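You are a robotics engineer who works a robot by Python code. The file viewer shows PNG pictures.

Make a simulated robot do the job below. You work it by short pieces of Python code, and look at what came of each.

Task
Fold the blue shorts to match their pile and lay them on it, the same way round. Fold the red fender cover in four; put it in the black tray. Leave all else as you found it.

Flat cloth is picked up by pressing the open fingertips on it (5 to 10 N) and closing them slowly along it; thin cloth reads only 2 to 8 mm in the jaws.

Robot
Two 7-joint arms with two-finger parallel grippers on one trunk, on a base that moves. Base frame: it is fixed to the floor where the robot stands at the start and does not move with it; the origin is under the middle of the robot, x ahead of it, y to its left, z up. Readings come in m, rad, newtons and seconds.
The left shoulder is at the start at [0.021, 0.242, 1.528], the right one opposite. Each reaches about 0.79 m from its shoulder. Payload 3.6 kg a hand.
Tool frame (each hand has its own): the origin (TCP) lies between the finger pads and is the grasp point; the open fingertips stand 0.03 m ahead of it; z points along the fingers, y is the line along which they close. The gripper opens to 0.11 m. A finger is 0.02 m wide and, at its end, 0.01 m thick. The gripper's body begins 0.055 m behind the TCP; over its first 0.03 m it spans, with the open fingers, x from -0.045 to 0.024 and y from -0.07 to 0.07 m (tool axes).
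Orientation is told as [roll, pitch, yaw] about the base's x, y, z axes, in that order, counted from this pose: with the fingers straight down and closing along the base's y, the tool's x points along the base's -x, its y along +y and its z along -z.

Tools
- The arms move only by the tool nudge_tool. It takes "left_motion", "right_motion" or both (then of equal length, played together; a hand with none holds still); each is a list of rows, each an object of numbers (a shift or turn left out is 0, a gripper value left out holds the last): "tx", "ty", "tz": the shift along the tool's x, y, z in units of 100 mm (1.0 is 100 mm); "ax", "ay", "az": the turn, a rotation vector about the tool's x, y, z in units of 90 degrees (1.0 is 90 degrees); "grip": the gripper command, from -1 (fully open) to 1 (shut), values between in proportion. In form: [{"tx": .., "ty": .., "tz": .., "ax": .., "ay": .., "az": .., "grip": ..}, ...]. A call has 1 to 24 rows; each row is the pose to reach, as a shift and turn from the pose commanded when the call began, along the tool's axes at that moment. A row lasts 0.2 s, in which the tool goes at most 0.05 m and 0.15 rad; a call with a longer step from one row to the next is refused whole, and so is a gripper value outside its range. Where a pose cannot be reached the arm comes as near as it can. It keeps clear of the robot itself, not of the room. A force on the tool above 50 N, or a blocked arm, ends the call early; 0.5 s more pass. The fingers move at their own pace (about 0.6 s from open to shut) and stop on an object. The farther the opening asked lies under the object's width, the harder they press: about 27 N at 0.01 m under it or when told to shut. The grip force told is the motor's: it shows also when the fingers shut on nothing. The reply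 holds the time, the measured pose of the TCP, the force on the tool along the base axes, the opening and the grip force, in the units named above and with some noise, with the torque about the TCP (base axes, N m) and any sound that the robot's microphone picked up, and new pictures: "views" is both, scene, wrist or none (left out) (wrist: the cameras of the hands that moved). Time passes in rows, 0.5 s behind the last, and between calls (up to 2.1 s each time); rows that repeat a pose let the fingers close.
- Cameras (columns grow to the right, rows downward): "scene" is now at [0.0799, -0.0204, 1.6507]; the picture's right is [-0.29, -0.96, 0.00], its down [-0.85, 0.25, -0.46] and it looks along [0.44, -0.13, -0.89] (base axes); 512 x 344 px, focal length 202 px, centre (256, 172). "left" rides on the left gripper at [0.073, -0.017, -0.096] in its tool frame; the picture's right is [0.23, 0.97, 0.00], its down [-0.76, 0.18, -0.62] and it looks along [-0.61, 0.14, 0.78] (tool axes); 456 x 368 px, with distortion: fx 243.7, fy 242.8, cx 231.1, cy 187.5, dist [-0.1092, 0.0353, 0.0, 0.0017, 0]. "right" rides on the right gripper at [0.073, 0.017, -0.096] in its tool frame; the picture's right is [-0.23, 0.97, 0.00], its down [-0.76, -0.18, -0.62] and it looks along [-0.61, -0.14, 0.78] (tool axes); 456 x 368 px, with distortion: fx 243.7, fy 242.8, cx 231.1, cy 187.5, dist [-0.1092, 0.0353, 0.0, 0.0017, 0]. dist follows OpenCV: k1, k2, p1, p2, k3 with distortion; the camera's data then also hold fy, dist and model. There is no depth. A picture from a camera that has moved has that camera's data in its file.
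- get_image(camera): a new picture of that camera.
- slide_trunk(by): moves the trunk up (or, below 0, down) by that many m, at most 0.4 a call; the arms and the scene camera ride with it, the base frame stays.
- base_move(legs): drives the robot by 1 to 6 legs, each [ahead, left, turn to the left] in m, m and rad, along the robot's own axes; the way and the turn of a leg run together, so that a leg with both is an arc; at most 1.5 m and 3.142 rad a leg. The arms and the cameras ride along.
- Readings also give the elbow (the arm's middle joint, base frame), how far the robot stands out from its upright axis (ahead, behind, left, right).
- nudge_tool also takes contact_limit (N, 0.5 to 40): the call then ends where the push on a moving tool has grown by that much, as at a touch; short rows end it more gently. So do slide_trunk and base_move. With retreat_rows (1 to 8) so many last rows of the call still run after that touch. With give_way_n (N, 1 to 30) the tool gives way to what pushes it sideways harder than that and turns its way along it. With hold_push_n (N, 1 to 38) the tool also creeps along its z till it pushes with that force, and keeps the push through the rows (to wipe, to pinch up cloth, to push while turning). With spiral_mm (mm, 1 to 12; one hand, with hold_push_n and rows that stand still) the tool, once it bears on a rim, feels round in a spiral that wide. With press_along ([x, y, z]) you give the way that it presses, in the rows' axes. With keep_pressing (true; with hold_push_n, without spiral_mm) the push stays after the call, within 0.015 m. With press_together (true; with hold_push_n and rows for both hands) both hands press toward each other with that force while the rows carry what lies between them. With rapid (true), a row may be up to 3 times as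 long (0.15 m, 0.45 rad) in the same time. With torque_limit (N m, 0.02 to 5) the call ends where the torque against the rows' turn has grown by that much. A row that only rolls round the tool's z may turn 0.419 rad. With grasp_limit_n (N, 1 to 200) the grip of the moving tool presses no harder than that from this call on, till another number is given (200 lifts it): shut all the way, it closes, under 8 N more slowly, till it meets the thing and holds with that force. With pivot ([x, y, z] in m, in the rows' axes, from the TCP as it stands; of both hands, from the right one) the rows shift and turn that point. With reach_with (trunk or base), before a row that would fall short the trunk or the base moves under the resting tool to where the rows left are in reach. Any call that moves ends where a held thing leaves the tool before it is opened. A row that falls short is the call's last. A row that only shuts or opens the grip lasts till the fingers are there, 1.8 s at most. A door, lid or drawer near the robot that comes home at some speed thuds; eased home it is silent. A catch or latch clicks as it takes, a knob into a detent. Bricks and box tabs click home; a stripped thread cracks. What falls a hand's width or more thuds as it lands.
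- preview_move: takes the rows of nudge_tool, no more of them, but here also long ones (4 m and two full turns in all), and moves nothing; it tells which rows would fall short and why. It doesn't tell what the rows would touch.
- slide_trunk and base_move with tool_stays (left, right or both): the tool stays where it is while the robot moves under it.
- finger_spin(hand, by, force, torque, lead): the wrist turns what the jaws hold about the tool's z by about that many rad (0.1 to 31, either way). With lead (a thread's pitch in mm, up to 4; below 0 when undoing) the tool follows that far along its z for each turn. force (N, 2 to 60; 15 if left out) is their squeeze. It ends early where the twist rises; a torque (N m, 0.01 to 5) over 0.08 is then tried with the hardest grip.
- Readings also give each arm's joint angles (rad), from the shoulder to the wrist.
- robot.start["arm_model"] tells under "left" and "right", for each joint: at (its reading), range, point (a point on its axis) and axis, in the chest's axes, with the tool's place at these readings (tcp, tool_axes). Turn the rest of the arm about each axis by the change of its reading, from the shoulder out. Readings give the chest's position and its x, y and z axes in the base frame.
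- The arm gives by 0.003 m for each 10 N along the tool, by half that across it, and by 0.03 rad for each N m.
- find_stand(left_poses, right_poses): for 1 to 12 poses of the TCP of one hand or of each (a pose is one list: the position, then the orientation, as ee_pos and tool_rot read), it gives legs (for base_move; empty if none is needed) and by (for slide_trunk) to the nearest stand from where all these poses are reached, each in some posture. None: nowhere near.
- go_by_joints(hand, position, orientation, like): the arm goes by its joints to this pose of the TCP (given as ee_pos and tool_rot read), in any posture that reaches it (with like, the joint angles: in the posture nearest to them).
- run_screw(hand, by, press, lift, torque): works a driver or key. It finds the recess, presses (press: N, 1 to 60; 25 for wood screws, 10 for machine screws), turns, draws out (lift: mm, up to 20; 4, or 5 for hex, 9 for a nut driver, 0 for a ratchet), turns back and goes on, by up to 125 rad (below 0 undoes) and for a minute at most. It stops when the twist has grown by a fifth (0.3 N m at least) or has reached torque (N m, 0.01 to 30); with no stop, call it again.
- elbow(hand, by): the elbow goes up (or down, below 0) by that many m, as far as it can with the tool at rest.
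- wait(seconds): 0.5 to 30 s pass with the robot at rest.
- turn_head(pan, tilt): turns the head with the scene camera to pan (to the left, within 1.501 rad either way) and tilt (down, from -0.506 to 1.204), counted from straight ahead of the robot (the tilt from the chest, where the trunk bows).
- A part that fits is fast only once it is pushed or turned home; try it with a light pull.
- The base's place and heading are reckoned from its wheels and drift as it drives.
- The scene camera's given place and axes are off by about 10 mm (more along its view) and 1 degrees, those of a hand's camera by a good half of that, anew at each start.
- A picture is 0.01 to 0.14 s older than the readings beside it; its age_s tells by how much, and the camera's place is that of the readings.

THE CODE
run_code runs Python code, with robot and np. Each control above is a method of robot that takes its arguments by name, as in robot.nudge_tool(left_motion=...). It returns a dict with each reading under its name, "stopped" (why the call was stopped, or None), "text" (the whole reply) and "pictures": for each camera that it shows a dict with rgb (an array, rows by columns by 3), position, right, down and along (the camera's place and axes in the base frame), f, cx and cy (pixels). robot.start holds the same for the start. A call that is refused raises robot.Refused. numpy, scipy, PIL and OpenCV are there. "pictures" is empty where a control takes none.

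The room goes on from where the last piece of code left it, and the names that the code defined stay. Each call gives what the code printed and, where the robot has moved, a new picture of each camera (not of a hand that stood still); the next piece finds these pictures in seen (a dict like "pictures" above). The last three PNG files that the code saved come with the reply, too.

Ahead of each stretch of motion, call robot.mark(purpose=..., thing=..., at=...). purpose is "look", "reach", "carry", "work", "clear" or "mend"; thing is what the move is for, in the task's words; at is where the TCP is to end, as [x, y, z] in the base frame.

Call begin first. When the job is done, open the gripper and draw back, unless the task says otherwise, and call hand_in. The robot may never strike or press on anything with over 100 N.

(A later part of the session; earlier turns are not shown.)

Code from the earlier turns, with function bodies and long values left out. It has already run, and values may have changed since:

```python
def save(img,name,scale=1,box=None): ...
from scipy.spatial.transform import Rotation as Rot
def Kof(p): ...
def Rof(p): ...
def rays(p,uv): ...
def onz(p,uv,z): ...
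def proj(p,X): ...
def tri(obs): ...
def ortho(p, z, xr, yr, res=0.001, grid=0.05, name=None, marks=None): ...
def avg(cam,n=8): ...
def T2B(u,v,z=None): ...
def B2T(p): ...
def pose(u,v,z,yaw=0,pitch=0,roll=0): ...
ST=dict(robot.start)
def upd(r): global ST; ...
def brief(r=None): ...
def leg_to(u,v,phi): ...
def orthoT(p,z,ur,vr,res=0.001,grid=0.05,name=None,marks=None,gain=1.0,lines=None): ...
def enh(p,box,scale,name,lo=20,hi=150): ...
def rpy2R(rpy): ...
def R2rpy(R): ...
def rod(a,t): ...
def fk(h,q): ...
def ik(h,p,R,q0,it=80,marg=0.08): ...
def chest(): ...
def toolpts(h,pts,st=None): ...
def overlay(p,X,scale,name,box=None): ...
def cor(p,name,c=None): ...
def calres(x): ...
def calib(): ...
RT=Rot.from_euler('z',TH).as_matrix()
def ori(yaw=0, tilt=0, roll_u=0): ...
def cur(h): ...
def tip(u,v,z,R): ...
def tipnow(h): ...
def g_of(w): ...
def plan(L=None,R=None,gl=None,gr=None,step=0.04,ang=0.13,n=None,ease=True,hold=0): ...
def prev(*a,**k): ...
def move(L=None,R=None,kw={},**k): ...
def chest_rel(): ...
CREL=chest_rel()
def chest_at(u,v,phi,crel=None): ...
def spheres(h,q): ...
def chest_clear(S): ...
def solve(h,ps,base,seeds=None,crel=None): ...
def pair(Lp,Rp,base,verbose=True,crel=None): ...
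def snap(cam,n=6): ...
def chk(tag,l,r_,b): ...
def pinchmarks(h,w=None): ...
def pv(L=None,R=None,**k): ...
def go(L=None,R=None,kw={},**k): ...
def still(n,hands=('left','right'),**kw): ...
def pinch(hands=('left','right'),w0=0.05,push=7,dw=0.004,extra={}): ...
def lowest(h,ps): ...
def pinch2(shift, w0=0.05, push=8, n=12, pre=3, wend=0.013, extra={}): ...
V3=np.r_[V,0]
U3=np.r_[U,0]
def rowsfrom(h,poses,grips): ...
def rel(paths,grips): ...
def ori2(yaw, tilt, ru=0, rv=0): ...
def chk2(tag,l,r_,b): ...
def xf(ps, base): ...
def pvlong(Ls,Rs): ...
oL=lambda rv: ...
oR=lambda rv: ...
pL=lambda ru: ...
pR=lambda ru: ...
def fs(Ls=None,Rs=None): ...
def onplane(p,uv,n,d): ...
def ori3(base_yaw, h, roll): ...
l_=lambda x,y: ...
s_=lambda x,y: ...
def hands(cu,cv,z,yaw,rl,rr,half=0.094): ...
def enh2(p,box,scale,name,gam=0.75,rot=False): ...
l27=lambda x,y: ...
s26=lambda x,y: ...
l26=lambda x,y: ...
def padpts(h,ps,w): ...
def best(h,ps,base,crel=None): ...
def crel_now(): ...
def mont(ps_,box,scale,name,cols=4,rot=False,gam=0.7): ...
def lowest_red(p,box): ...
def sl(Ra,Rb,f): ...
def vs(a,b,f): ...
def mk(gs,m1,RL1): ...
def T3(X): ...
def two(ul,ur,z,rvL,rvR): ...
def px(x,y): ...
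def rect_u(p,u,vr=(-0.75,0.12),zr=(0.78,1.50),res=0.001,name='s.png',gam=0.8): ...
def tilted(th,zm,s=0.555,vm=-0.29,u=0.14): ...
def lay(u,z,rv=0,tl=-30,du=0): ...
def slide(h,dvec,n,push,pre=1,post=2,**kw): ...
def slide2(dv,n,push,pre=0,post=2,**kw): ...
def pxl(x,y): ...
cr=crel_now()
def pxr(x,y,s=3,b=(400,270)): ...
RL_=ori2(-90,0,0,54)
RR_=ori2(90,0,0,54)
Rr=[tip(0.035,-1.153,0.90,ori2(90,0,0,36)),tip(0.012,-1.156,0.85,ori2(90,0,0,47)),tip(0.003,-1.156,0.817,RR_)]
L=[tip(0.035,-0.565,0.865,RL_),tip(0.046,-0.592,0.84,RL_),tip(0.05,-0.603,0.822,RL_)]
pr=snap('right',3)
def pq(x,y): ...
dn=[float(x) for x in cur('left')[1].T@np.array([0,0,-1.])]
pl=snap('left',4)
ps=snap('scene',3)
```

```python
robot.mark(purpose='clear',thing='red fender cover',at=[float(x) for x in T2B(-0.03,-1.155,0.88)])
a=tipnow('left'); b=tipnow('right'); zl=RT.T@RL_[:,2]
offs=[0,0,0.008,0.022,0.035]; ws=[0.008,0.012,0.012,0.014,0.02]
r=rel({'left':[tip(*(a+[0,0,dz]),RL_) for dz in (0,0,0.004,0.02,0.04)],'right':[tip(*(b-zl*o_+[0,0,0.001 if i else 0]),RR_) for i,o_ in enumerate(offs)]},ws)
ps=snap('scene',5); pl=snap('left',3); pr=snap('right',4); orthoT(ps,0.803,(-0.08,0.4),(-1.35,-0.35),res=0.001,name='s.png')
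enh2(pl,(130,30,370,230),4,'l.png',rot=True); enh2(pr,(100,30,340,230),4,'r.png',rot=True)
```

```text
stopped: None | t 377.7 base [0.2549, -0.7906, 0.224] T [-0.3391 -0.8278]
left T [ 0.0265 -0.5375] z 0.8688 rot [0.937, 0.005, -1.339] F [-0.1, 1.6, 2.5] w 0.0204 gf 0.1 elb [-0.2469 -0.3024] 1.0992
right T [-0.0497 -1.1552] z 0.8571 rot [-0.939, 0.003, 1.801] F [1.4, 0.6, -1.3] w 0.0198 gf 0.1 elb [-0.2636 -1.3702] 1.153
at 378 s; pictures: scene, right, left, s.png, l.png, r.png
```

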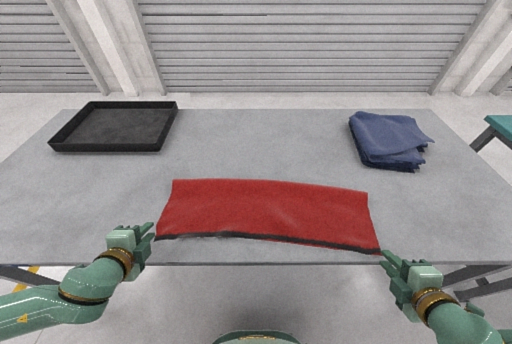

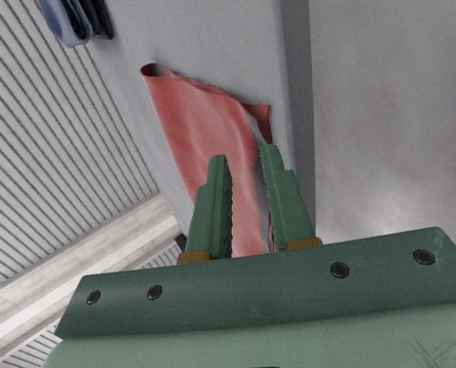

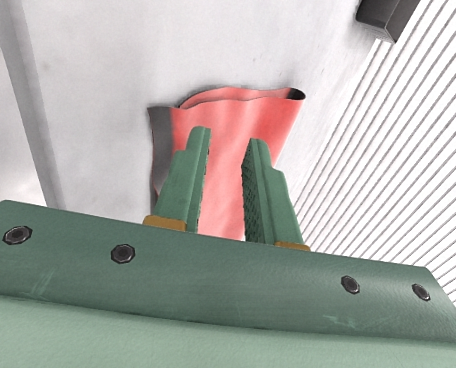

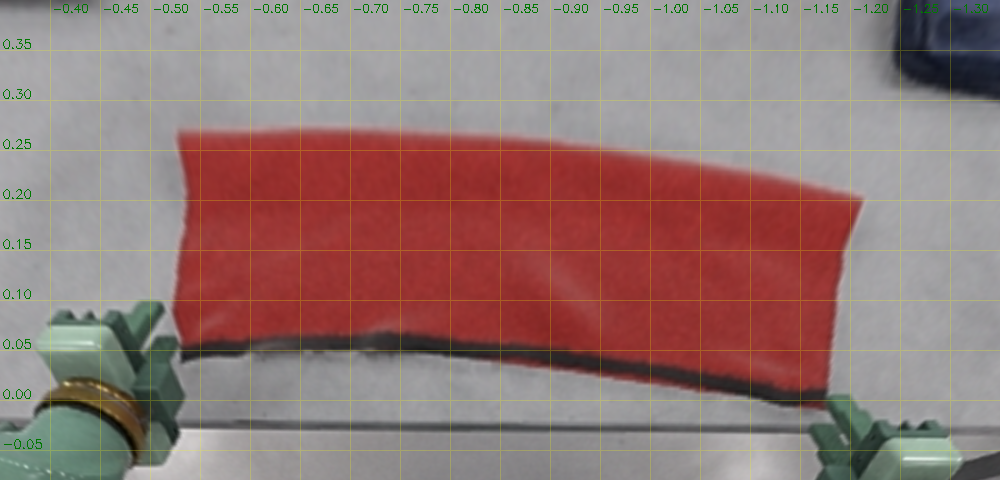

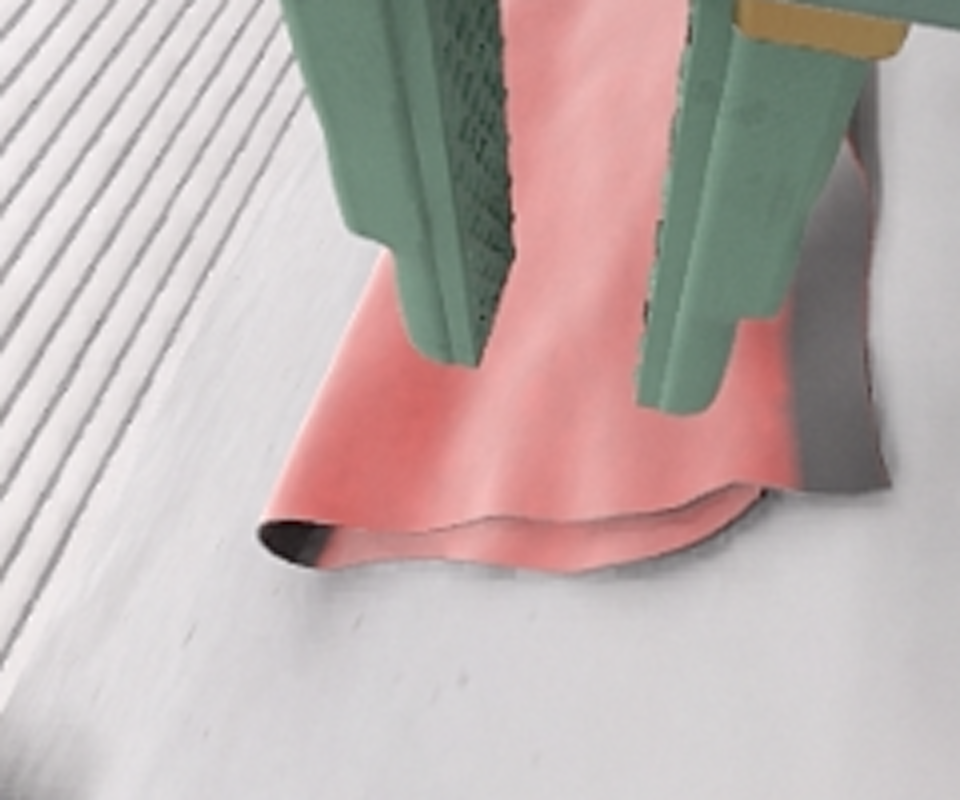

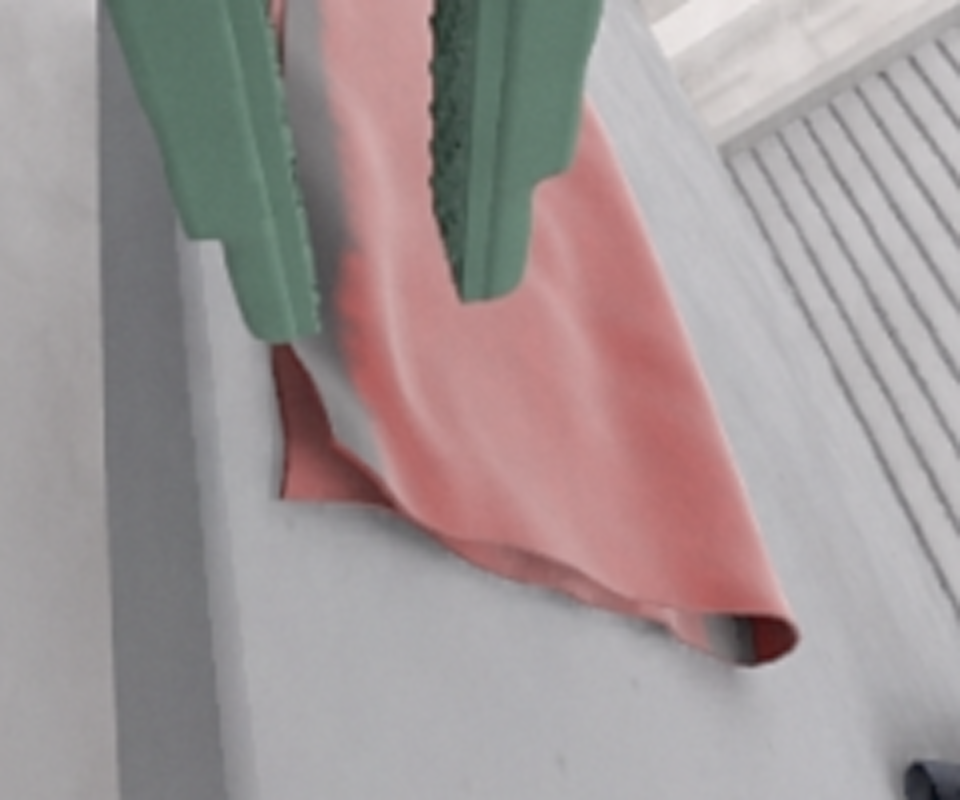

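```python
def pq(x,y): return (340-x/4-0.5,230-y/4-0.5)
print('R end',np.round(B2T(onz(pr,[pq(280,498),pq(500,575),pq(600,605),pq(748,666)],0.801)),4).tolist())
def pq(x,y): return (370-x/4-0.5,230-y/4-0.5)
print('L end',np.round(B2T(onz(pl,[pq(890,487),pq(765,497),pq(570,573),pq(420,562),pq(315,569)],0.801)),4).tolist())
cr3=crel_now(); print(cr3[0],CREL[0],ST['trunk travel left (down, up)'])
def crel_at(t):
    # chest for trunk height t (0 = start), from readings so far
    zs=[-0.4,-0.33,-0.295,-0.25,0.0]; xs=[CREL[0][0],cr[0][0],cr3[0][0],0.029,0.002]
    pit=[np.arcsin(-CREL[1][2,0]),np.arcsin(-cr[1][2,0]),np.arcsin(-cr3[1][2,0]),0.08,0.004]
    return np.array([np.interp(t,zs,xs),-0.002,1.5288+t]),Rot.from_euler('y',np.interp(t,zs,pit)).as_matrix()
import itertools,time
def G(fy,nt=10): return tip(0.168,-1.183,0.802,ori(fy,0,8)),tip(0.02,-1.163,0.802,ori(-8,nt,8))
def Tp(fy,nt=10): return tip(0.198,-0.872,1.095,ori(fy+3,0,0)),tip(0.047,-0.86,1.095,ori(-5,nt,0))
def Rl(fy,nt=10): return tip(0.227,-0.565,0.82,ori(fy+6,0,-40)),tip(0.075,-0.56,0.82,ori(-2,nt,-40))
t0=time.time()
for fy in (-188,-8):
  for nm,Pf,bases in [('grip',G,[(-0.34,-0.83,-35),(-0.32,-0.92,-25),(-0.34,-1.02,-10)]),('top',Tp,[(-0.34,-0.83,-35),(-0.32,-0.92,-25),(-0.34,-1.02,-10),(-0.34,-0.55,-25),(-0.34,-0.65,-10)]),('rel',Rl,[(-0.34,-0.3,-35),(-0.34,-0.45,-25),(-0.34,-0.55,-10),(-0.34,-0.6,0)])]:
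    for b_ in bases:
        print(fy,nm,end=' '); pair(*Pf(fy),b_,crel=crel_at(-0.295))
print(time.time()-t0)
```

```text
R end [[-0.0096, -1.1747], [0.0576, -1.1815], [0.1034, -1.1851], [0.1992, -1.199]]
L end [[0.0324, -0.53], [0.0577, -0.5327], [0.1092, -0.525], [0.1772, -0.5338], [0.2489, -0.5382]]
[0.0405 0.0018 1.2342] [ 0.0748 -0.0004  1.1288] [-0.348, 0.416]
-188 grip (-0.34, -0.83, -35) no IK 0 5
-188 grip (-0.32, -0.92, -25) no IK 0 5
-188 grip (-0.34, -1.02, -10) no IK 0 5
-188 top (-0.34, -0.83, -35) no IK 4 0
-188 top (-0.32, -0.92, -25) no IK 1 0
-188 top (-0.34, -1.02, -10) no IK 1 0
-188 top (-0.34, -0.55, -25) no IK 0 5
-188 top (-0.34, -0.65, -10) no IK 0 5
-188 rel (-0.34, -0.3, -35) score 0.67 arms 0.079 | L cc 0.127 jm 0.83 tz 0.14 [ 1.3  0.5 -1.7  1.2  1.9 -0.5 -2. ] | R cc 0.026 jm 0.20 tz 0.14 [ 1.  -0.2 -1.6  1.1  1.1 -2.2  1.5]
-188 rel (-0.34, -0.45, -25) no IK 3 0
-188 rel (-0.34, -0.55, -10) no IK 1 0
-188 rel (-0.34, -0.6, 0) no IK 0 0
-8 grip (-0.34, -0.83, -35) no IK 0 5
-8 grip (-0.32, -0.92, -25) no IK 0 5
-8 grip (-0.34, -1.02, -10) no IK 0 5
-8 top (-0.34, -0.83, -35) no IK 5 0
-8 top (-0.32, -0.92, -25) no IK 5 0
-8 top (-0.34, -1.02, -10) no IK 5 0
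-8 top (-0.34, -0.55, -25) no IK 0 5
-8 top (-0.34, -0.65, -10) no IK 0 5
-8 rel (-0.34, -0.3, -35) score 0.67 arms 0.031 | L cc 0.114 jm 0.86 tz 0.14 [ 0.9  0.5 -1.   1.2  1.5 -0.9  1.2] | R cc 0.026 jm 0.20 tz 0.14 [ 1.  -0.2 -1.6  1.1  1.1 -2.2  1.5]
-8 rel (-0.34, -0.45, -25) no IK 5 0
-8 rel (-0.34, -0.55, -10) no IK 5 0
-8 rel (-0.34, -0.6, 0) no IK 5 0
4.612092971801758
at 378 s; pictures: none, as the robot has not moved
```

```python
t0=time.time(); res={}
crl=crel_at(-0.295)
for nm,Pf,vc in [('grip',G,-1.17),('top',Tp,-0.866),('rel',Rl,-0.50)]:
    for phi in (-60,-45,-30,-15):
        for ub in (-0.25,-0.32):
            v0=vc+(0.11-ub)*np.tan(np.radians(-phi))*0.9
            line=[]
            for vb in np.round(np.arange(v0-0.18,v0+0.19,0.06),2):
                b_=pair(*Pf(-188),(ub,vb,phi),verbose=False,crel=crl)
                line.append('%.2f:%s'%(vb,'%.1f'%b_[0] if b_ else ' - '))
            print(nm,phi,ub,' '.join(line))
print(time.time()-t0)
```

```text
grip -60 -0.25 -0.79:1.7 -0.73: -  -0.67: -  -0.61: -  -0.55: -  -0.49: -  -0.43: - 
grip -60 -0.32 -0.68: -  -0.62: -  -0.56: -  -0.50: -  -0.44: -  -0.38: -  -0.32: - 
grip -45 -0.25 -1.03:1.6 -0.97:2.0 -0.91:2.3 -0.85:1.5 -0.79: -  -0.73: -  -0.67: - 
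grip -45 -0.32 -0.96:1.5 -0.90:1.8 -0.84: -  -0.78: -  -0.72: -  -0.66: -  -0.60: - 
grip -30 -0.25 -1.16:0.0 -1.10:1.0 -1.04:1.8 -0.98:1.6 -0.92:0.8 -0.86: -  -0.80: - 
grip -30 -0.32 -1.13:1.1 -1.07:1.6 -1.01:1.8 -0.95:1.0 -0.89: -  -0.83: -  -0.77: - 
grip -15 -0.25 -1.26:0.5 -1.20:0.4 -1.14:0.9 -1.08:1.4 -1.02:0.8 -0.96: -  -0.90: - 
grip -15 -0.32 -1.25:0.6 -1.19:1.3 -1.13:1.9 -1.07:1.2 -1.01:0.3 -0.95: -  -0.89: - 
top -60 -0.25 -0.48:1.6 -0.42:1.7 -0.36: -  -0.30: -  -0.24: -  -0.18: -  -0.12: - 
top -60 -0.32 -0.38: -  -0.32: -  -0.26: -  -0.20: -  -0.14: -  -0.08: -  -0.02: - 
top -45 -0.25 -0.72:1.1 -0.66:1.4 -0.60:1.5 -0.54:1.7 -0.48:1.4 -0.42: -  -0.36: - 
top -45 -0.32 -0.66:1.1 -0.60:1.5 -0.54:1.9 -0.48: -  -0.42: -  -0.36: -  -0.30: - 
top -30 -0.25 -0.86:-0.3 -0.80:0.5 -0.74:1.4 -0.68:1.3 -0.62:1.2 -0.56:0.9 -0.50: - 
top -30 -0.32 -0.82:0.7 -0.76:1.3 -0.70:1.6 -0.64:1.8 -0.58:0.9 -0.52: -  -0.46: - 
top -15 -0.25 -0.96: -  -0.90:0.1 -0.84:0.3 -0.78:0.3 -0.72:0.3 -0.66:0.3 -0.60: - 
top -15 -0.32 -0.94:0.3 -0.88:0.3 -0.82:0.3 -0.76:0.3 -0.70:0.3 -0.64: -  -0.58: - 
rel -60 -0.25 -0.12:0.8 -0.06:0.9 0.00:0.8 0.06: -  0.12: -  0.18: -  0.24: - 
rel -60 -0.32 -0.01: -  0.05: -  0.11: -  0.17: -  0.23: -  0.29: -  0.35: - 
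rel -45 -0.25 -0.36:0.2 -0.30:0.8 -0.24:1.3 -0.18:1.6 -0.12:2.0 -0.06: -  0.00: - 
rel -45 -0.32 -0.29: -  -0.23:0.6 -0.17:1.0 -0.11:0.5 -0.05: -  0.01: -  0.07: - 
rel -30 -0.25 -0.49: -  -0.43:0.3 -0.37:0.9 -0.31:1.3 -0.25:1.6 -0.19:1.5 -0.13: - 
rel -30 -0.32 -0.46: -  -0.40:0.3 -0.34:0.9 -0.28:1.4 -0.22:1.6 -0.16: -  -0.10: - 
rel -15 -0.25 -0.59: -  -0.53: -  -0.47:0.6 -0.41:1.0 -0.35:1.3 -0.29:1.3 -0.23:0.4
rel -15 -0.32 -0.58: -  -0.52: -  -0.46:0.6 -0.40:1.2 -0.34:1.5 -0.28: -  -0.22: - 
30.662067651748657
at 378 s; pictures: none, as the robot has not moved
```

```python
def hold(vn,z,ru,un=0.045,yaw=-4,nt=8,sp=0.148):
    d=np.array([np.cos(np.radians(yaw)),np.sin(np.radians(yaw))])*sp
    return tip(un+d[0],vn+d[1],z,ori(yaw-180,0,ru)),tip(un,vn,z,ori(yaw,nt,ru))
for vb in (-0.86,-0.89,-0.92):
    print('--',vb)
    pair(*hold(-1.16,0.802,8,0.018,-8),(-0.25,vb,-45),crel=crl)
    pair(*hold(-1.14,0.802,14,0.018,-8),(-0.25,vb,-45),crel=crl)
    for vn,ru in ((-1.03,0),(-1.0,0),(-1.03,-15)):
        pair(*hold(vn,1.09,ru),(-0.25,vb,-45),crel=crl)
for vb in (-0.40,-0.45,-0.50):
    print('--',vb)
    pair(*hold(-1.0,1.09,-30),(-0.25,vb,-45),crel=crl)
    pair(*hold(-0.85,0.95,-32),(-0.25,vb,-45),crel=crl)
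    pair(*hold(-0.70,0.82,-35,0.07),(-0.25,vb,-45),crel=crl)
```

```text
-- -0.86
(-0.25, -0.86, -45) score 1.66 arms 0.071 | L cc 0.076 jm 0.50 tz 0.18 [ 1.3  0.1 -1.6  0.9  1.8 -1.7 -1.1] | R cc 0.103 jm 0.78 tz 0.17 [ 1.   0.4 -1.4  1.7  1.5 -1.6  1.1]
(-0.25, -0.86, -45) score 1.60 arms 0.071 | L cc 0.073 jm 0.48 tz 0.17 [ 1.3  0.1 -1.6  0.9  1.9 -1.8 -1. ] | R cc 0.109 jm 0.78 tz 0.17 [ 1.2  0.4 -1.7  1.7  1.6 -1.3  1.1]
(-0.25, -0.86, -45) score 1.34 arms 0.071 | L cc 0.153 jm 0.41 tz 0.39 [ 1.8  0.8 -1.5  1.9  2.5 -2.1 -0.5] | R cc 0.062 jm 0.40 tz 0.40 [ 1.9  0.  -1.5  1.9  2.2 -1.9  1.8]
(-0.25, -0.86, -45) score 1.07 arms 0.071 | L cc 0.161 jm 0.39 tz 0.39 [ 1.8  0.9 -1.5  2.   2.5 -2.1 -0.5] | R cc 0.049 jm 0.32 tz 0.40 [ 1.9 -0.1 -1.5  1.8  2.2 -1.9  1.8]
(-0.25, -0.86, -45) score 0.84 arms 0.071 | L cc 0.168 jm 0.41 tz 0.39 [ 1.8  1.  -1.5  2.1  2.2 -1.8 -0.7] | R cc 0.038 jm 0.25 tz 0.41 [ 2.  -0.2 -1.6  1.8  2.3 -2.   1.9]
-- -0.89
(-0.25, -0.89, -45) score 2.06 arms 0.071 | L cc 0.091 jm 0.62 tz 0.18 [ 1.3  0.2 -1.6  1.1  1.8 -1.7 -1. ] | R cc 0.097 jm 0.73 tz 0.17 [ 1.   0.3 -1.4  1.7  1.4 -1.6  1.2]
(-0.25, -0.89, -45) score 2.01 arms 0.071 | L cc 0.089 jm 0.60 tz 0.17 [ 1.3  0.2 -1.6  1.1  1.9 -1.8 -1. ] | R cc 0.103 jm 0.73 tz 0.17 [ 1.2  0.3 -1.7  1.7  1.5 -1.3  1.2]
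(-0.25, -0.89, -45) score 1.07 arms 0.071 | L cc 0.161 jm 0.39 tz 0.39 [ 1.8  0.9 -1.5  2.   2.5 -2.1 -0.5] | R cc 0.049 jm 0.32 tz 0.40 [ 1.9 -0.1 -1.5  1.8  2.2 -1.9  1.8]
(-0.25, -0.89, -45) score 0.79 arms 0.071 | L cc 0.169 jm 0.38 tz 0.39 [ 1.8  1.  -1.5  2.1  2.5 -2.1 -0.5] | R cc 0.028 jm 0.24 tz 0.40 [ 1.9 -0.2 -1.5  1.8  2.3 -1.9  1.9]
(-0.25, -0.89, -45) score 0.55 arms 0.071 | L cc 0.176 jm 0.32 tz 0.39 [ 1.8  1.  -1.5  2.2  2.2 -1.8 -0.7] | R cc 0.025 jm 0.17 tz 0.41 [ 2.  -0.2 -1.6  1.8  2.3 -2.   2. ]
-- -0.92
(-0.25, -0.92, -45) score 2.28 arms 0.071 | L cc 0.104 jm 0.72 tz 0.18 [ 1.3  0.3 -1.7  1.3  1.8 -1.7 -0.9] | R cc 0.090 jm 0.68 tz 0.17 [ 1.   0.3 -1.5  1.8  1.4 -1.7  1.3]
(-0.25, -0.92, -45) score 2.28 arms 0.071 | L cc 0.102 jm 0.71 tz 0.17 [ 1.3  0.3 -1.6  1.3  1.9 -1.8 -0.9] | R cc 0.089 jm 0.68 tz 0.17 [ 0.9  0.3 -1.4  1.7  1.4 -1.6  1.3]
(-0.25, -0.92, -45) score 0.79 arms 0.071 | L cc 0.169 jm 0.38 tz 0.39 [ 1.8  1.  -1.5  2.1  2.5 -2.1 -0.5] | R cc 0.028 jm 0.24 tz 0.40 [ 1.9 -0.2 -1.5  1.8  2.3 -1.9  1.9]
(-0.25, -0.92, -45) score 0.22 arms 0.071 | L cc 0.176 jm 0.32 tz 0.39 [ 1.8  1.1 -1.5  2.2  2.5 -2.1 -0.5] | R cc 0.007 jm 0.08 tz 0.35 [ 1.6 -0.3 -1.3  1.8  2.3 -2.4  2.3]
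(-0.25, -0.92, -45) score 0.27 arms 0.071 | L cc 0.173 jm 0.25 tz 0.31 [ 1.2  1.  -0.7  2.3  2.4 -2.3 -0.4] | R cc 0.008 jm 0.08 tz 0.41 [ 2.  -0.3 -1.5  1.7  2.3 -2.1  2. ]
-- -0.4
(-0.25, -0.4, -45) no IK 0 5
(-0.25, -0.4, -45) score 2.10 arms 0.071 | L cc 0.096 jm 0.63 tz 0.29 [ 1.6  0.2 -1.7  1.2  1.7 -1.  -1.2] | R cc 0.109 jm 0.71 tz 0.29 [ 1.7  0.3 -1.9  1.8  1.6 -1.9  1.4]
(-0.25, -0.4, -45) score 1.22 arms 0.071 | L cc 0.137 jm 0.94 tz 0.16 [ 1.   0.7 -1.3  1.6  1.2 -0.9 -1.2] | R cc 0.047 jm 0.37 tz 0.15 [ 1.  -0.  -1.6  1.5  1.2 -2.3  1.6]
-- -0.45
(-0.25, -0.45, -45) no IK 0 5
(-0.25, -0.45, -45) score 2.11 arms 0.071 | L cc 0.116 jm 0.81 tz 0.29 [ 1.4  0.4 -1.4  1.4  1.5 -1.2 -1. ] | R cc 0.097 jm 0.63 tz 0.29 [ 1.7  0.2 -1.9  1.8  1.6 -2.   1.6]
(-0.25, -0.45, -45) score 0.86 arms 0.071 | L cc 0.155 jm 0.78 tz 0.16 [ 1.3  0.8 -1.8  1.7  1.1 -0.7 -1. ] | R cc 0.029 jm 0.26 tz 0.15 [ 1.  -0.1 -1.6  1.4  1.2 -2.4  1.7]
-- -0.5
(-0.25, -0.5, -45) score 1.32 arms 0.071 | L cc 0.066 jm 0.40 tz 0.38 [ 1.7 -0.  -1.4  0.8  1.9 -1.4 -1.3] | R cc 0.119 jm 0.78 tz 0.40 [ 1.9  0.5 -1.7  1.7  1.9 -2.   1.2]
(-0.25, -0.5, -45) score 1.71 arms 0.071 | L cc 0.133 jm 0.85 tz 0.29 [ 1.4  0.6 -1.4  1.7  1.4 -1.2 -1. ] | R cc 0.082 jm 0.51 tz 0.29 [ 1.7  0.1 -1.9  1.9  1.7 -2.   1.7]
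(-0.25, -0.5, -45) score 0.35 arms 0.071 | L cc 0.168 jm 0.65 tz 0.16 [ 1.2  1.  -1.8  1.9  1.  -0.6 -1. ] | R cc 0.014 jm 0.11 tz 0.15 [ 1.1 -0.3 -1.9  1.4  1.4 -2.3  1.9]
at 378 s; pictures: none, as the robot has not moved
```

```python
S1=(-0.25,-0.875,-45)
gL,gR=hold(-1.16,0.875,8,0.018,-8)
pL,pR=xf(gL,S1),xf(gR,S1)
def mid(h,ps,f,dz):
    p,R=cur(h); return (p+(ps[0]-p)*f+[0,0,dz],sl(R,ps[1],f))
L=[mid('left',pL,0.12,0.03),mid('left',pL,0.55,0.03),pL]; Rr=[mid('right',pR,0.12,0.035),mid('right',pR,0.55,0.035),pR]
print(len(plan(L,Rr)['left_motion']),pv(L,Rr))
robot.mark(purpose='reach',thing='red fender cover',at=[float(x) for x in T2B(0.018,-1.16,0.83)])
r=go(L,Rr,gl=0.042,gr=0.042)
if r and not r['stopped']:
    print(np.round(ST['left_joint angles'],2),np.round(ST['right_joint angles'],2))
    r=upd(robot.base_move(legs=[leg_to(S1[0],S1[1],np.radians(S1[2]))])); brief(r); print(tipnow('left'),tipnow('right'))
    ps=snap('scene',4); pl=snap('left',4); pr=snap('right',4)
    orthoT(pl,0.803,(-0.05,0.27),(-1.28,-1.02),res=0.0004,grid=0.02,name='l.png'); orthoT(pr,0.803,(-0.05,0.27),(-1.28,-1.02),res=0.0004,grid=0.02,name='r.png',gain=1.2)
```

```text
13 right hand would fall short: row 2, 3, 4, 5, 6, 7, 8, 9, 10 (row 2: joint 4 at its end (1 is at the shoulder); short by 0.011 m and 0.035 rad; another posture of the arm reaches the last pose; with reach_with the robot looks for a place from which the rows are in reach)
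NOT MOVED: right hand would fall short: row 2, 3, 4, 5, 6, 7, 8, 9, 10 (row 2: joint 4 at its end (1 is at the shoulder); short by 0.011 m and 0.035 rad; another posture of the arm reaches the last pose; with reach_with the robot looks for a place from which the rows are in reach)
at 378 s; pictures: scene
```

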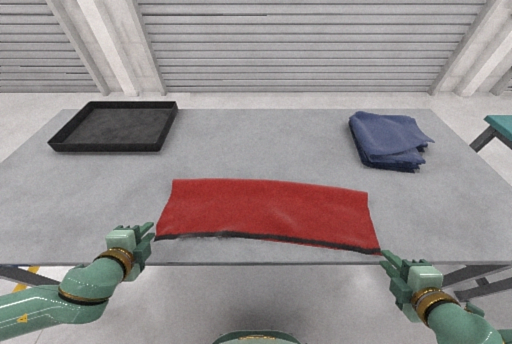

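```python
def mid2(h,ps,f,fr,dz,du):
    p,R=cur(h); return (p+(ps[0]-p)*f+[0,0,dz]+du*U3,sl(R,ps[1],fr))
L=[mid('left',pL,0.12,0.03),mid('left',pL,0.55,0.02),pL]; Rr=[mid2('right',pR,0.05,0.2,0.025,0.04),mid2('right',pR,0.5,0.65,0.015,0.065),pR]
t=pv(L,Rr); print(len(plan(L,Rr)['left_motion']),t)
if 'every row' in t:
  r=go(L,Rr,gl=0.042,gr=0.042)
  if r and not r['stopped']:
    print(np.round(ST['left_joint angles'],2),np.round(ST['right_joint angles'],2))
    r=upd(robot.base_move(legs=[leg_to(S1[0],S1[1],np.radians(S1[2]))])); brief(r); print(tipnow('left'),tipnow('right'))
    ps=snap('scene',4); pl=snap('left',4); pr=snap('right',4)
    orthoT(pl,0.803,(-0.05,0.27),(-1.28,-1.02),res=0.0004,grid=0.02,name='l.png'); orthoT(pr,0.803,(-0.05,0.27),(-1.28,-1.02),res=0.0004,grid=0.02,name='r.png',gain=1.2)
```

```text
13 every row is in reach
stopped: None | t 380.7 base [0.2548, -0.7906, 0.224] T [-0.3392 -0.8277]
left T [ 0.1746 -0.7548] z 0.9044 rot [-0.136, -0.028, -2.267] F [-0.3, 0.1, -0.6] w 0.0423 gf 0.0 elb [ 0.0039 -0.5536] 1.1001
right T [ 0.0523 -0.8472] z 0.9051 rot [0.14, -0.122, 0.853] F [0.2, -0.5, 0.4] w 0.042 gf 0.0 elb [-0.0464 -1.1507] 1.04
["left joints allow a turn about the tool's z of: [2.269, -4.363]", "right joints allow a turn about the tool's z of: [1.571, -4.363]"]
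[ 1.21  0.19 -1.26  1.21  1.84 -2.15 -0.8 ] [ 0.96  0.35 -1.21  1.87  1.62 -1.99  1.34]
stopped: None | t 383.2 base [0.3592, -0.8152, -0.53] T [-0.243  -0.8753]
left T [ 0.177 -1.172] z 0.9046 rot [-0.135, -0.024, -3.021] F [0.4, 0.8, -0.7] w 0.0423 gf 0.1 elb [ 0.1903 -0.9091] 1.1001
right T [ 0.0246 -1.1557] z 0.9056 rot [0.14, -0.124, 0.099] F [-0.3, 0.6, 0.1] w 0.042 gf 0.1 elb [-0.2559 -1.3093] 1.041
[ 0.1767 -1.1679  0.8749] [ 0.0288 -1.1521  0.8761]
at 383 s; pictures: scene, right, left, l.png, r.png
```

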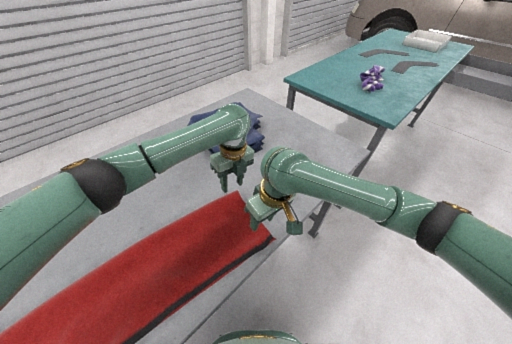

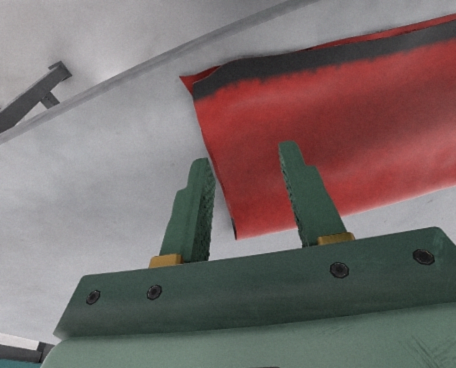

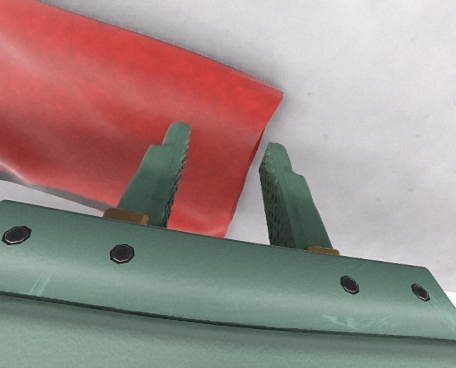

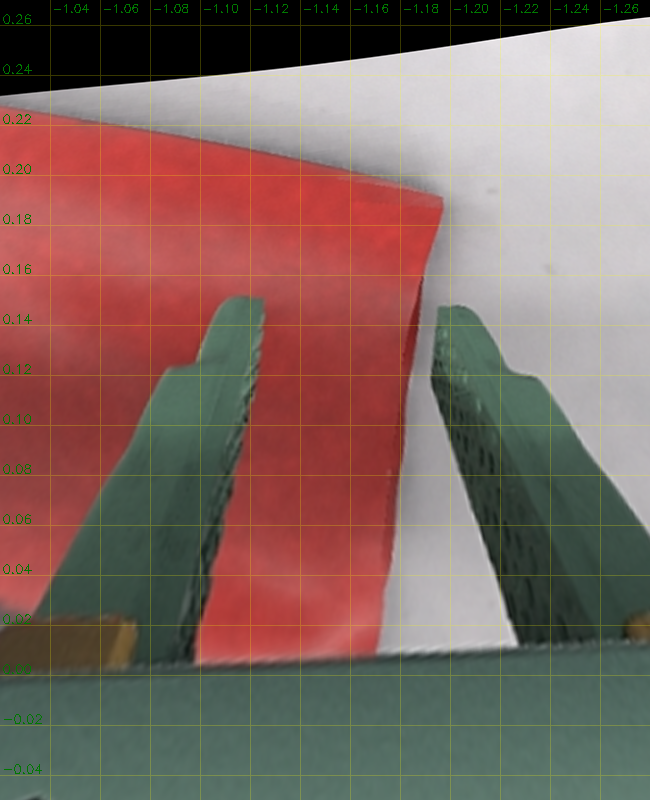

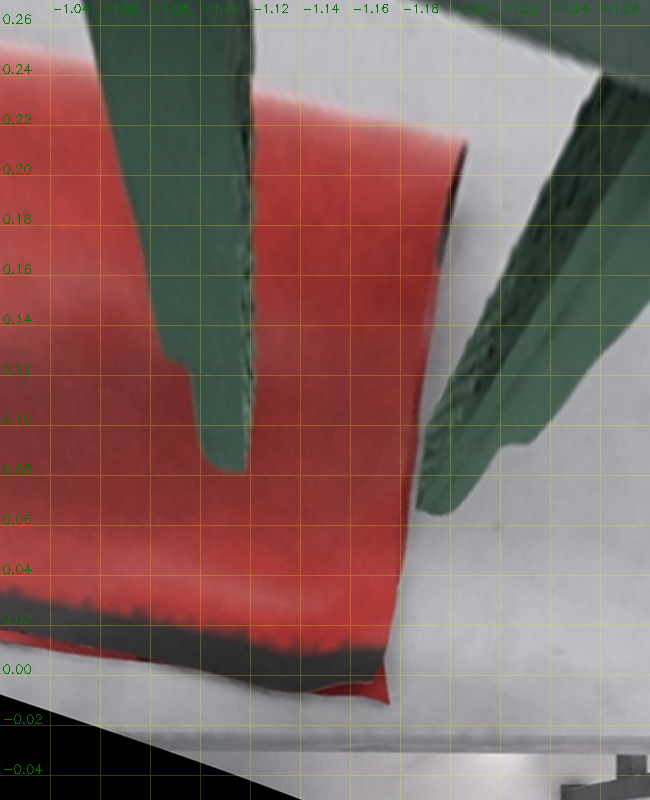

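```python
RF=ori(-188,0,8); RN=ori(-8,4,8)
F0=np.array([0.161,-1.1755]); N0=np.array([0.019,-1.1595])
r=go([tip(*F0,0.84,RF),tip(*F0,0.813,RF)],[tip(*N0,0.84,RN),tip(*N0,0.813,RN)],step=0.025)
if r and not r['stopped']:
    r=move([tip(*F0,0.798,RF)],[tip(*N0,0.798,RN)],n=5,ease=False,kw=dict(contact_limit=2.5))
print(tipnow('left'),tipnow('right'))
pl=snap('left',3); pr=snap('right',3); enh2(pl,(130,50,330,250),4.5,'l.png',rot=True); enh2(pr,(150,60,350,260),4.5,'r.png',rot=True)
```

```text
stopped: None | t 384.4 base [0.3592, -0.8152, -0.53] T [-0.243  -0.8753]
left T [ 0.1606 -1.1804] z 0.8429 rot [-0.136, -0.021, -3.053] F [-0.2, 0.4, -0.6] w 0.0423 gf 0.1 elb [ 0.1633 -0.9191] 1.072
right T [ 0.0171 -1.1635] z 0.8431 rot [0.139, -0.047, 0.079] F [0.0, -0.3, 0.1] w 0.042 gf 0.1 elb [-0.2644 -1.294 ] 1.019
["left joints allow a turn about the tool's z of: [1.92, -4.014]", "right joints allow a turn about the tool's z of: [1.745, -4.189]"]
stopped: stopped in row 5 (right hand): the force on the tool changed by as much as was asked; the commanded pose now lies on the row's line, as far along as the tool got | t 385.8 base [0.3592, -0.8152, -0.53] T [-0.243  -0.8753]
left T [ 0.1609 -1.1798] z 0.8343 rot [-0.135, -0.021, -3.053] F [-0.4, 0.2, -0.4] w 0.0423 gf 0.0 elb [ 0.1605 -0.9193] 1.0692
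right T [ 0.0167 -1.1632] z 0.8341 rot [0.136, -0.049, 0.08] F [0.0, -0.5, 1.9] w 0.042 gf 0.0 elb [-0.2659 -1.2918] 1.016
["left joints allow a turn about the tool's z of: [1.92, -4.014]", "right joints allow a turn about the tool's z of: [1.745, -4.189]", "stopped in row 5 (right hand): the force on the tool changed by as much as was asked; the commanded pose now lies on the row's line, as far along as the tool got"]
[ 0.1609 -1.1757  0.8046] [ 0.0188 -1.1593  0.8044]
at 386 s; pictures: scene, right, left, l.png, r.png
```

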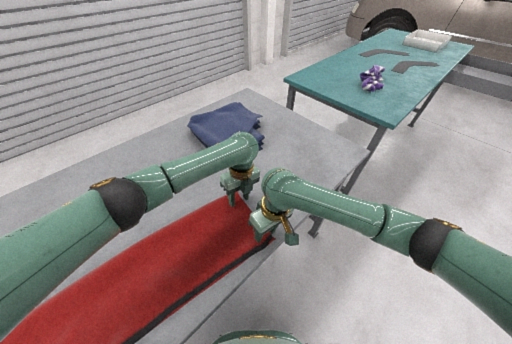

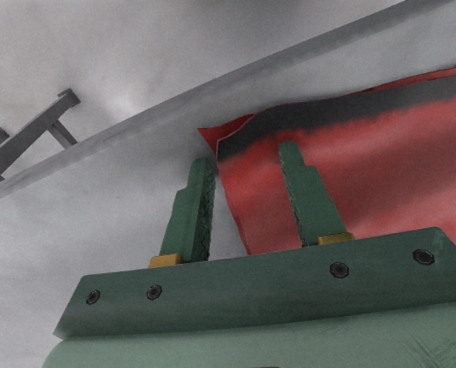

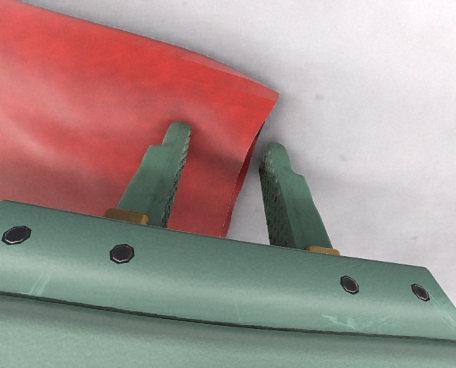

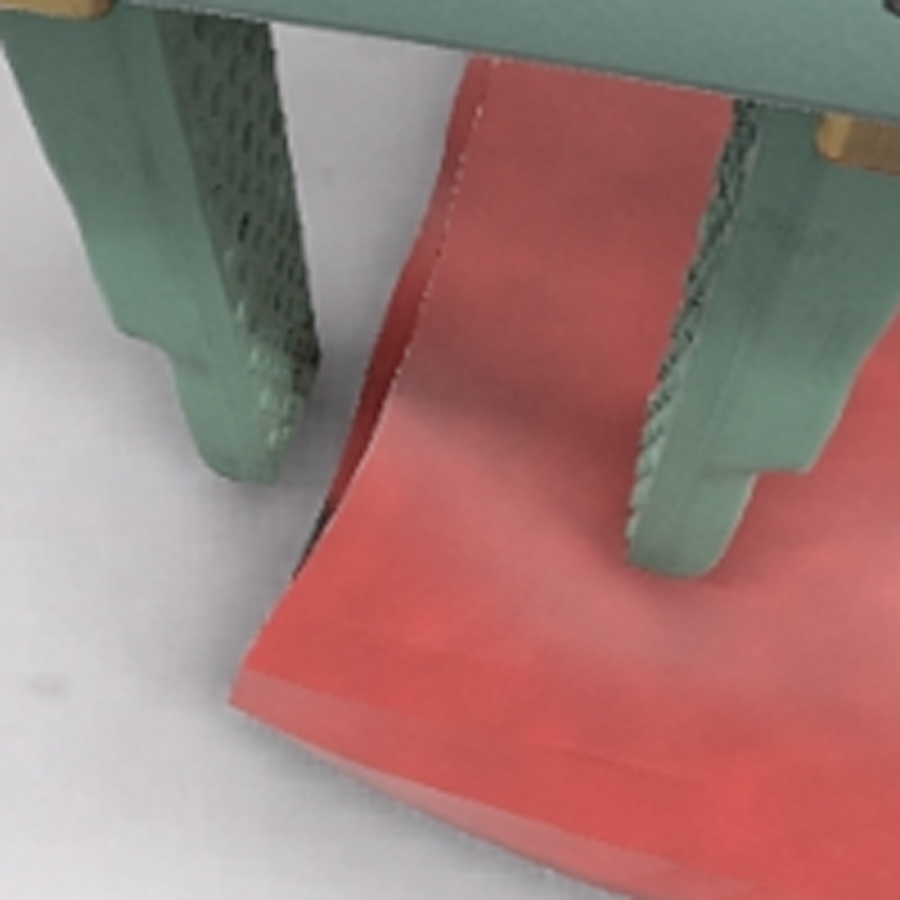

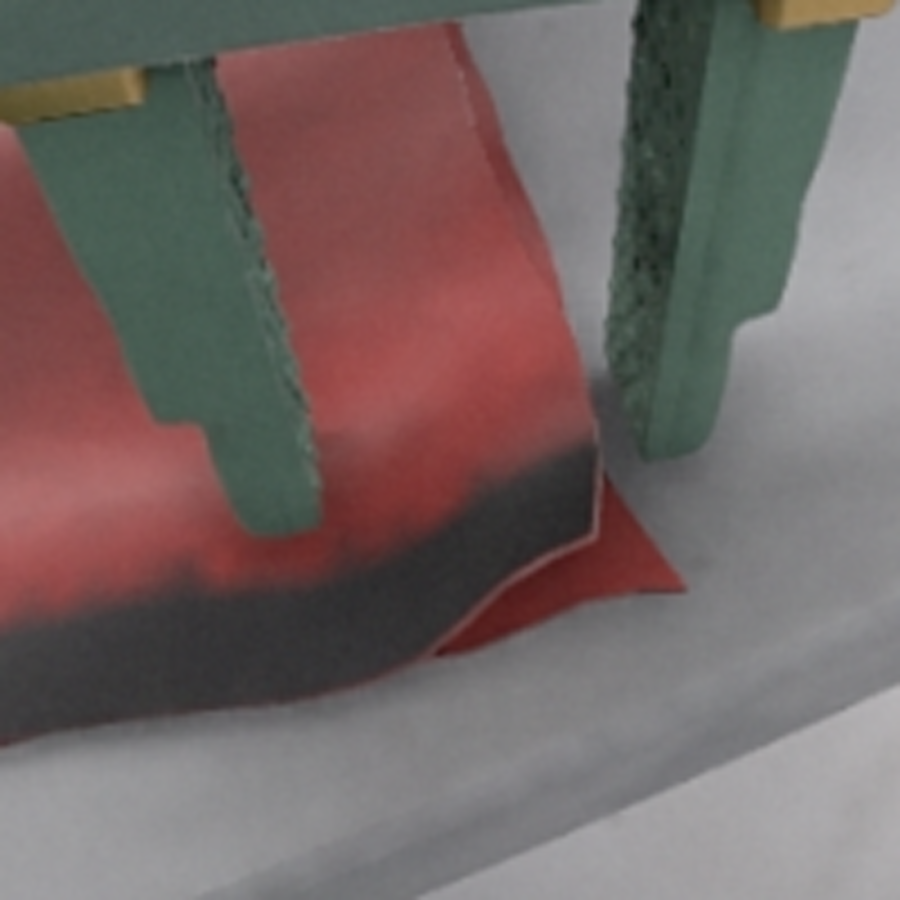

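```python
yv=np.array([np.sin(np.radians(8)),np.cos(np.radians(8))])
wsq=[0.042,0.042,0.042]+list(np.linspace(0.038,0.013,8))+[0,0,0]
PL=[];PR=[]
for i,w in enumerate(wsq):
    we=max(w,0.013); ro=np.degrees(np.arcsin(0.004/(we+0.006))) if i else 6.0; ro=min(ro,11)
    sh=(0.042-we)/2*yv
    PL.append(tip(*(F0+sh),0.8030,ori(-188,0,ro))); PR.append(tip(*(N0+sh),0.8032,ori(-8,4,ro)))
o={'left_motion':rowsfrom('left',PL,[g_of(w) for w in wsq]),'right_motion':rowsfrom('right',PR,[g_of(w) for w in wsq])}
print(robot.preview_move(**o)['text'])
r=upd(robot.nudge_tool(**o,hold_push_n=7)); brief(r); print(tipnow('left'),tipnow('right'))
pl=snap('left',3); pr=snap('right',3); enh2(pl,(130,50,330,250),4.5,'l.png',rot=True); enh2(pr,(150,60,350,260),4.5,'r.png',rot=True)
```

```text
every row is in reach
stopped: None | t 393.6 base [0.3592, -0.8152, -0.53] T [-0.243  -0.8753]
left T [ 0.1629 -1.1665] z 0.8307 rot [-0.19, -0.019, -3.053] F [0.3, -0.4, 7.2] w 0.0051 gf 2.7 elb [ 0.1606 -0.9174] 1.0681
right T [ 0.0191 -1.1498] z 0.8324 rot [0.195, -0.049, 0.08] F [-0.1, -0.8, 6.9] w 0.0021 gf 27.3 elb [-0.266  -1.2865] 1.0119
[ 0.1631 -1.1608  0.8012] [ 0.0214 -1.1443  0.803 ]
at 394 s; pictures: scene, right, left, l.png, r.png
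```

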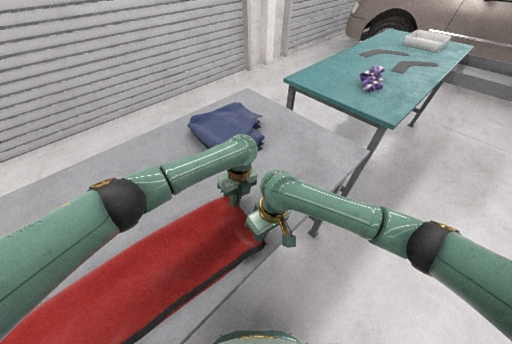

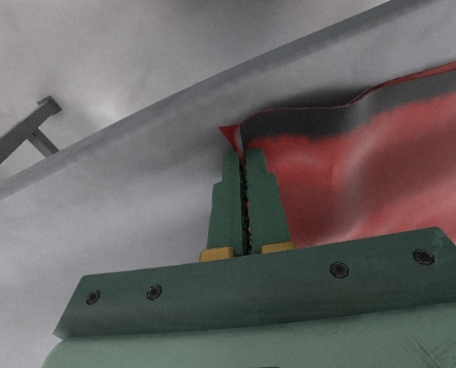

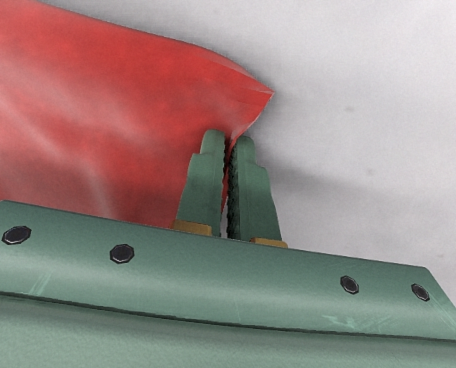

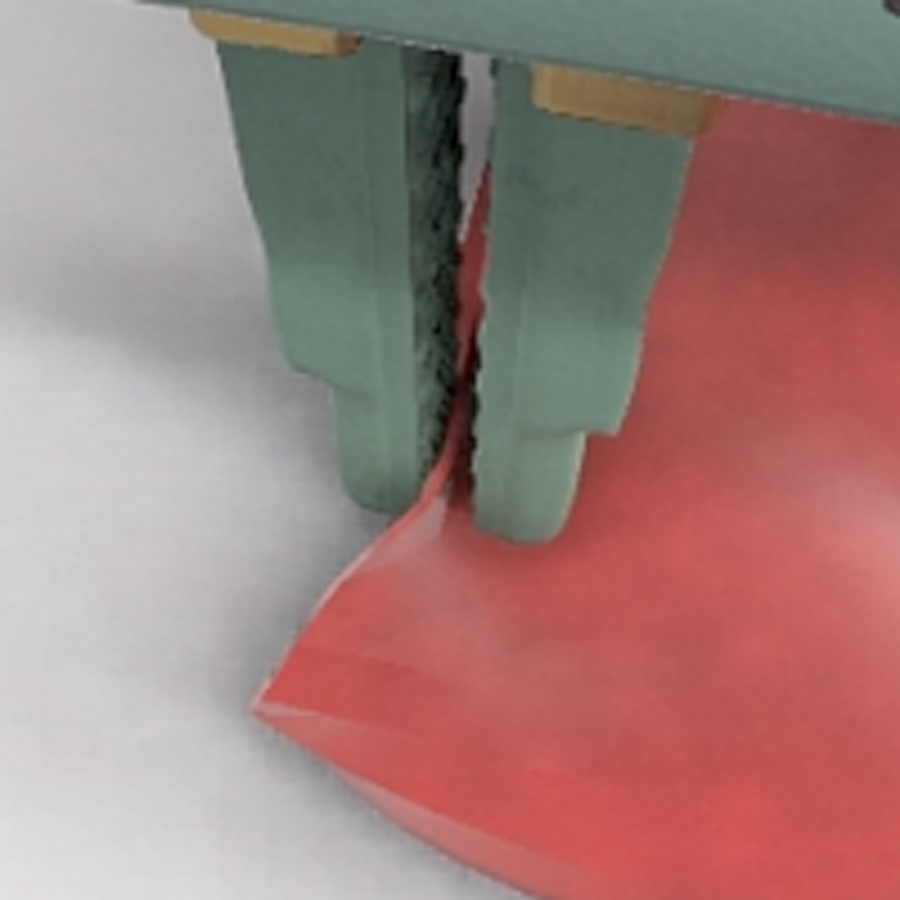

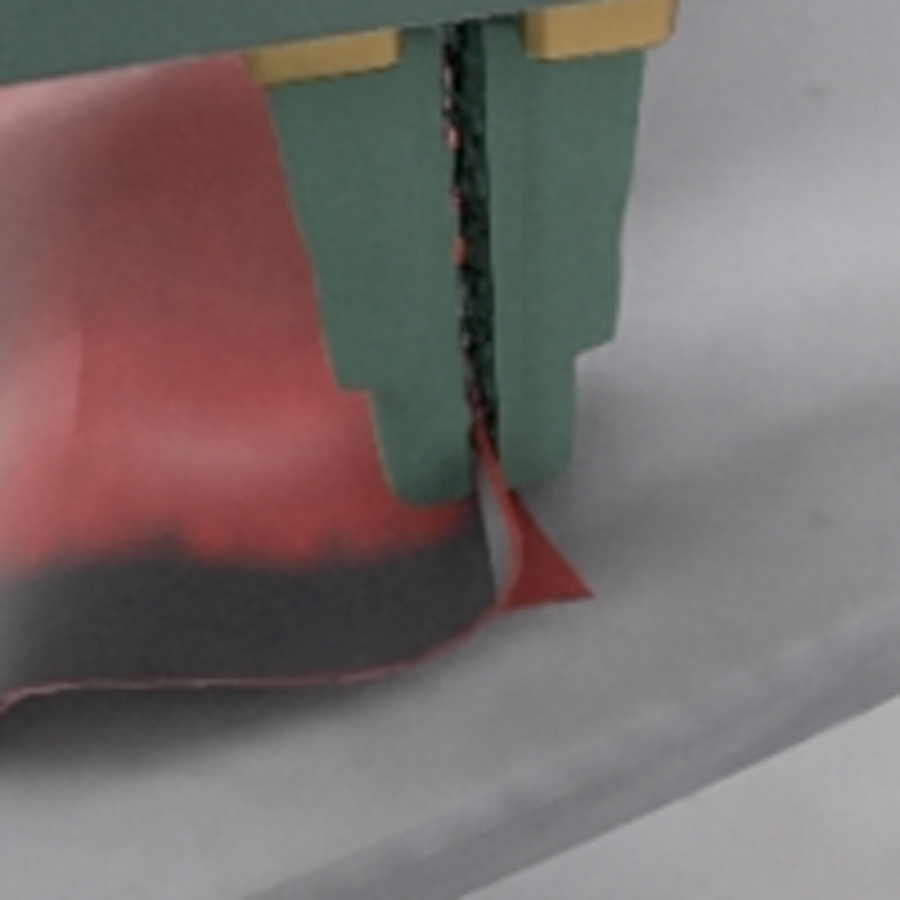

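```python
robot.mark(purpose='mend',thing='red fender cover',at=[float(x) for x in T2B(0.018,-1.16,0.835)])
print(ST['left_moment'],ST['right_moment'])
wsq=[0.012,0.022,0.032,0.042]; PL=[];PR=[]
for i,w in enumerate(wsq):
    sh=(0.042-w)/2*yv; ro=[9,7,4,2][i]; z=[0.805,0.808,0.811,0.814][i]
    PL.append(tip(*(F0+sh),z,ori(-188,0,ro))); PR.append(tip(*(N0+sh),z,ori(-8,4,ro)))
r=rel({'left':PL,'right':PR},wsq)
pl=snap('left',3); pr=snap('right',3); ps=snap('scene',4); enh2(pl,(30,30,330,250),3.5,'l.png',rot=True); enh2(pr,(150,40,450,260),3.5,'r.png',rot=True); enh2(ps,(170,180,290,275),8,'s.png')
```

```text
[-0.04, -0.05, 0.01] [0.08, -0.06, 0.01]
stopped: None | t 395.0 base [0.3592, -0.8152, -0.53] T [-0.243  -0.8753]
left T [ 0.1608 -1.1765] z 0.8415 rot [-0.042, -0.009, -3.049] F [0.1, 0.4, -0.3] w 0.042 gf 0.0 elb [ 0.1736 -0.8968] 1.0619
right T [ 0.0172 -1.1608] z 0.8408 rot [0.03, -0.065, 0.084] F [0.1, 0.0, 0.1] w 0.0417 gf 0.1 elb [-0.2565 -1.2908] 1.0211
at 395 s; pictures: scene, right, left, l.png, r.png, s.png
```

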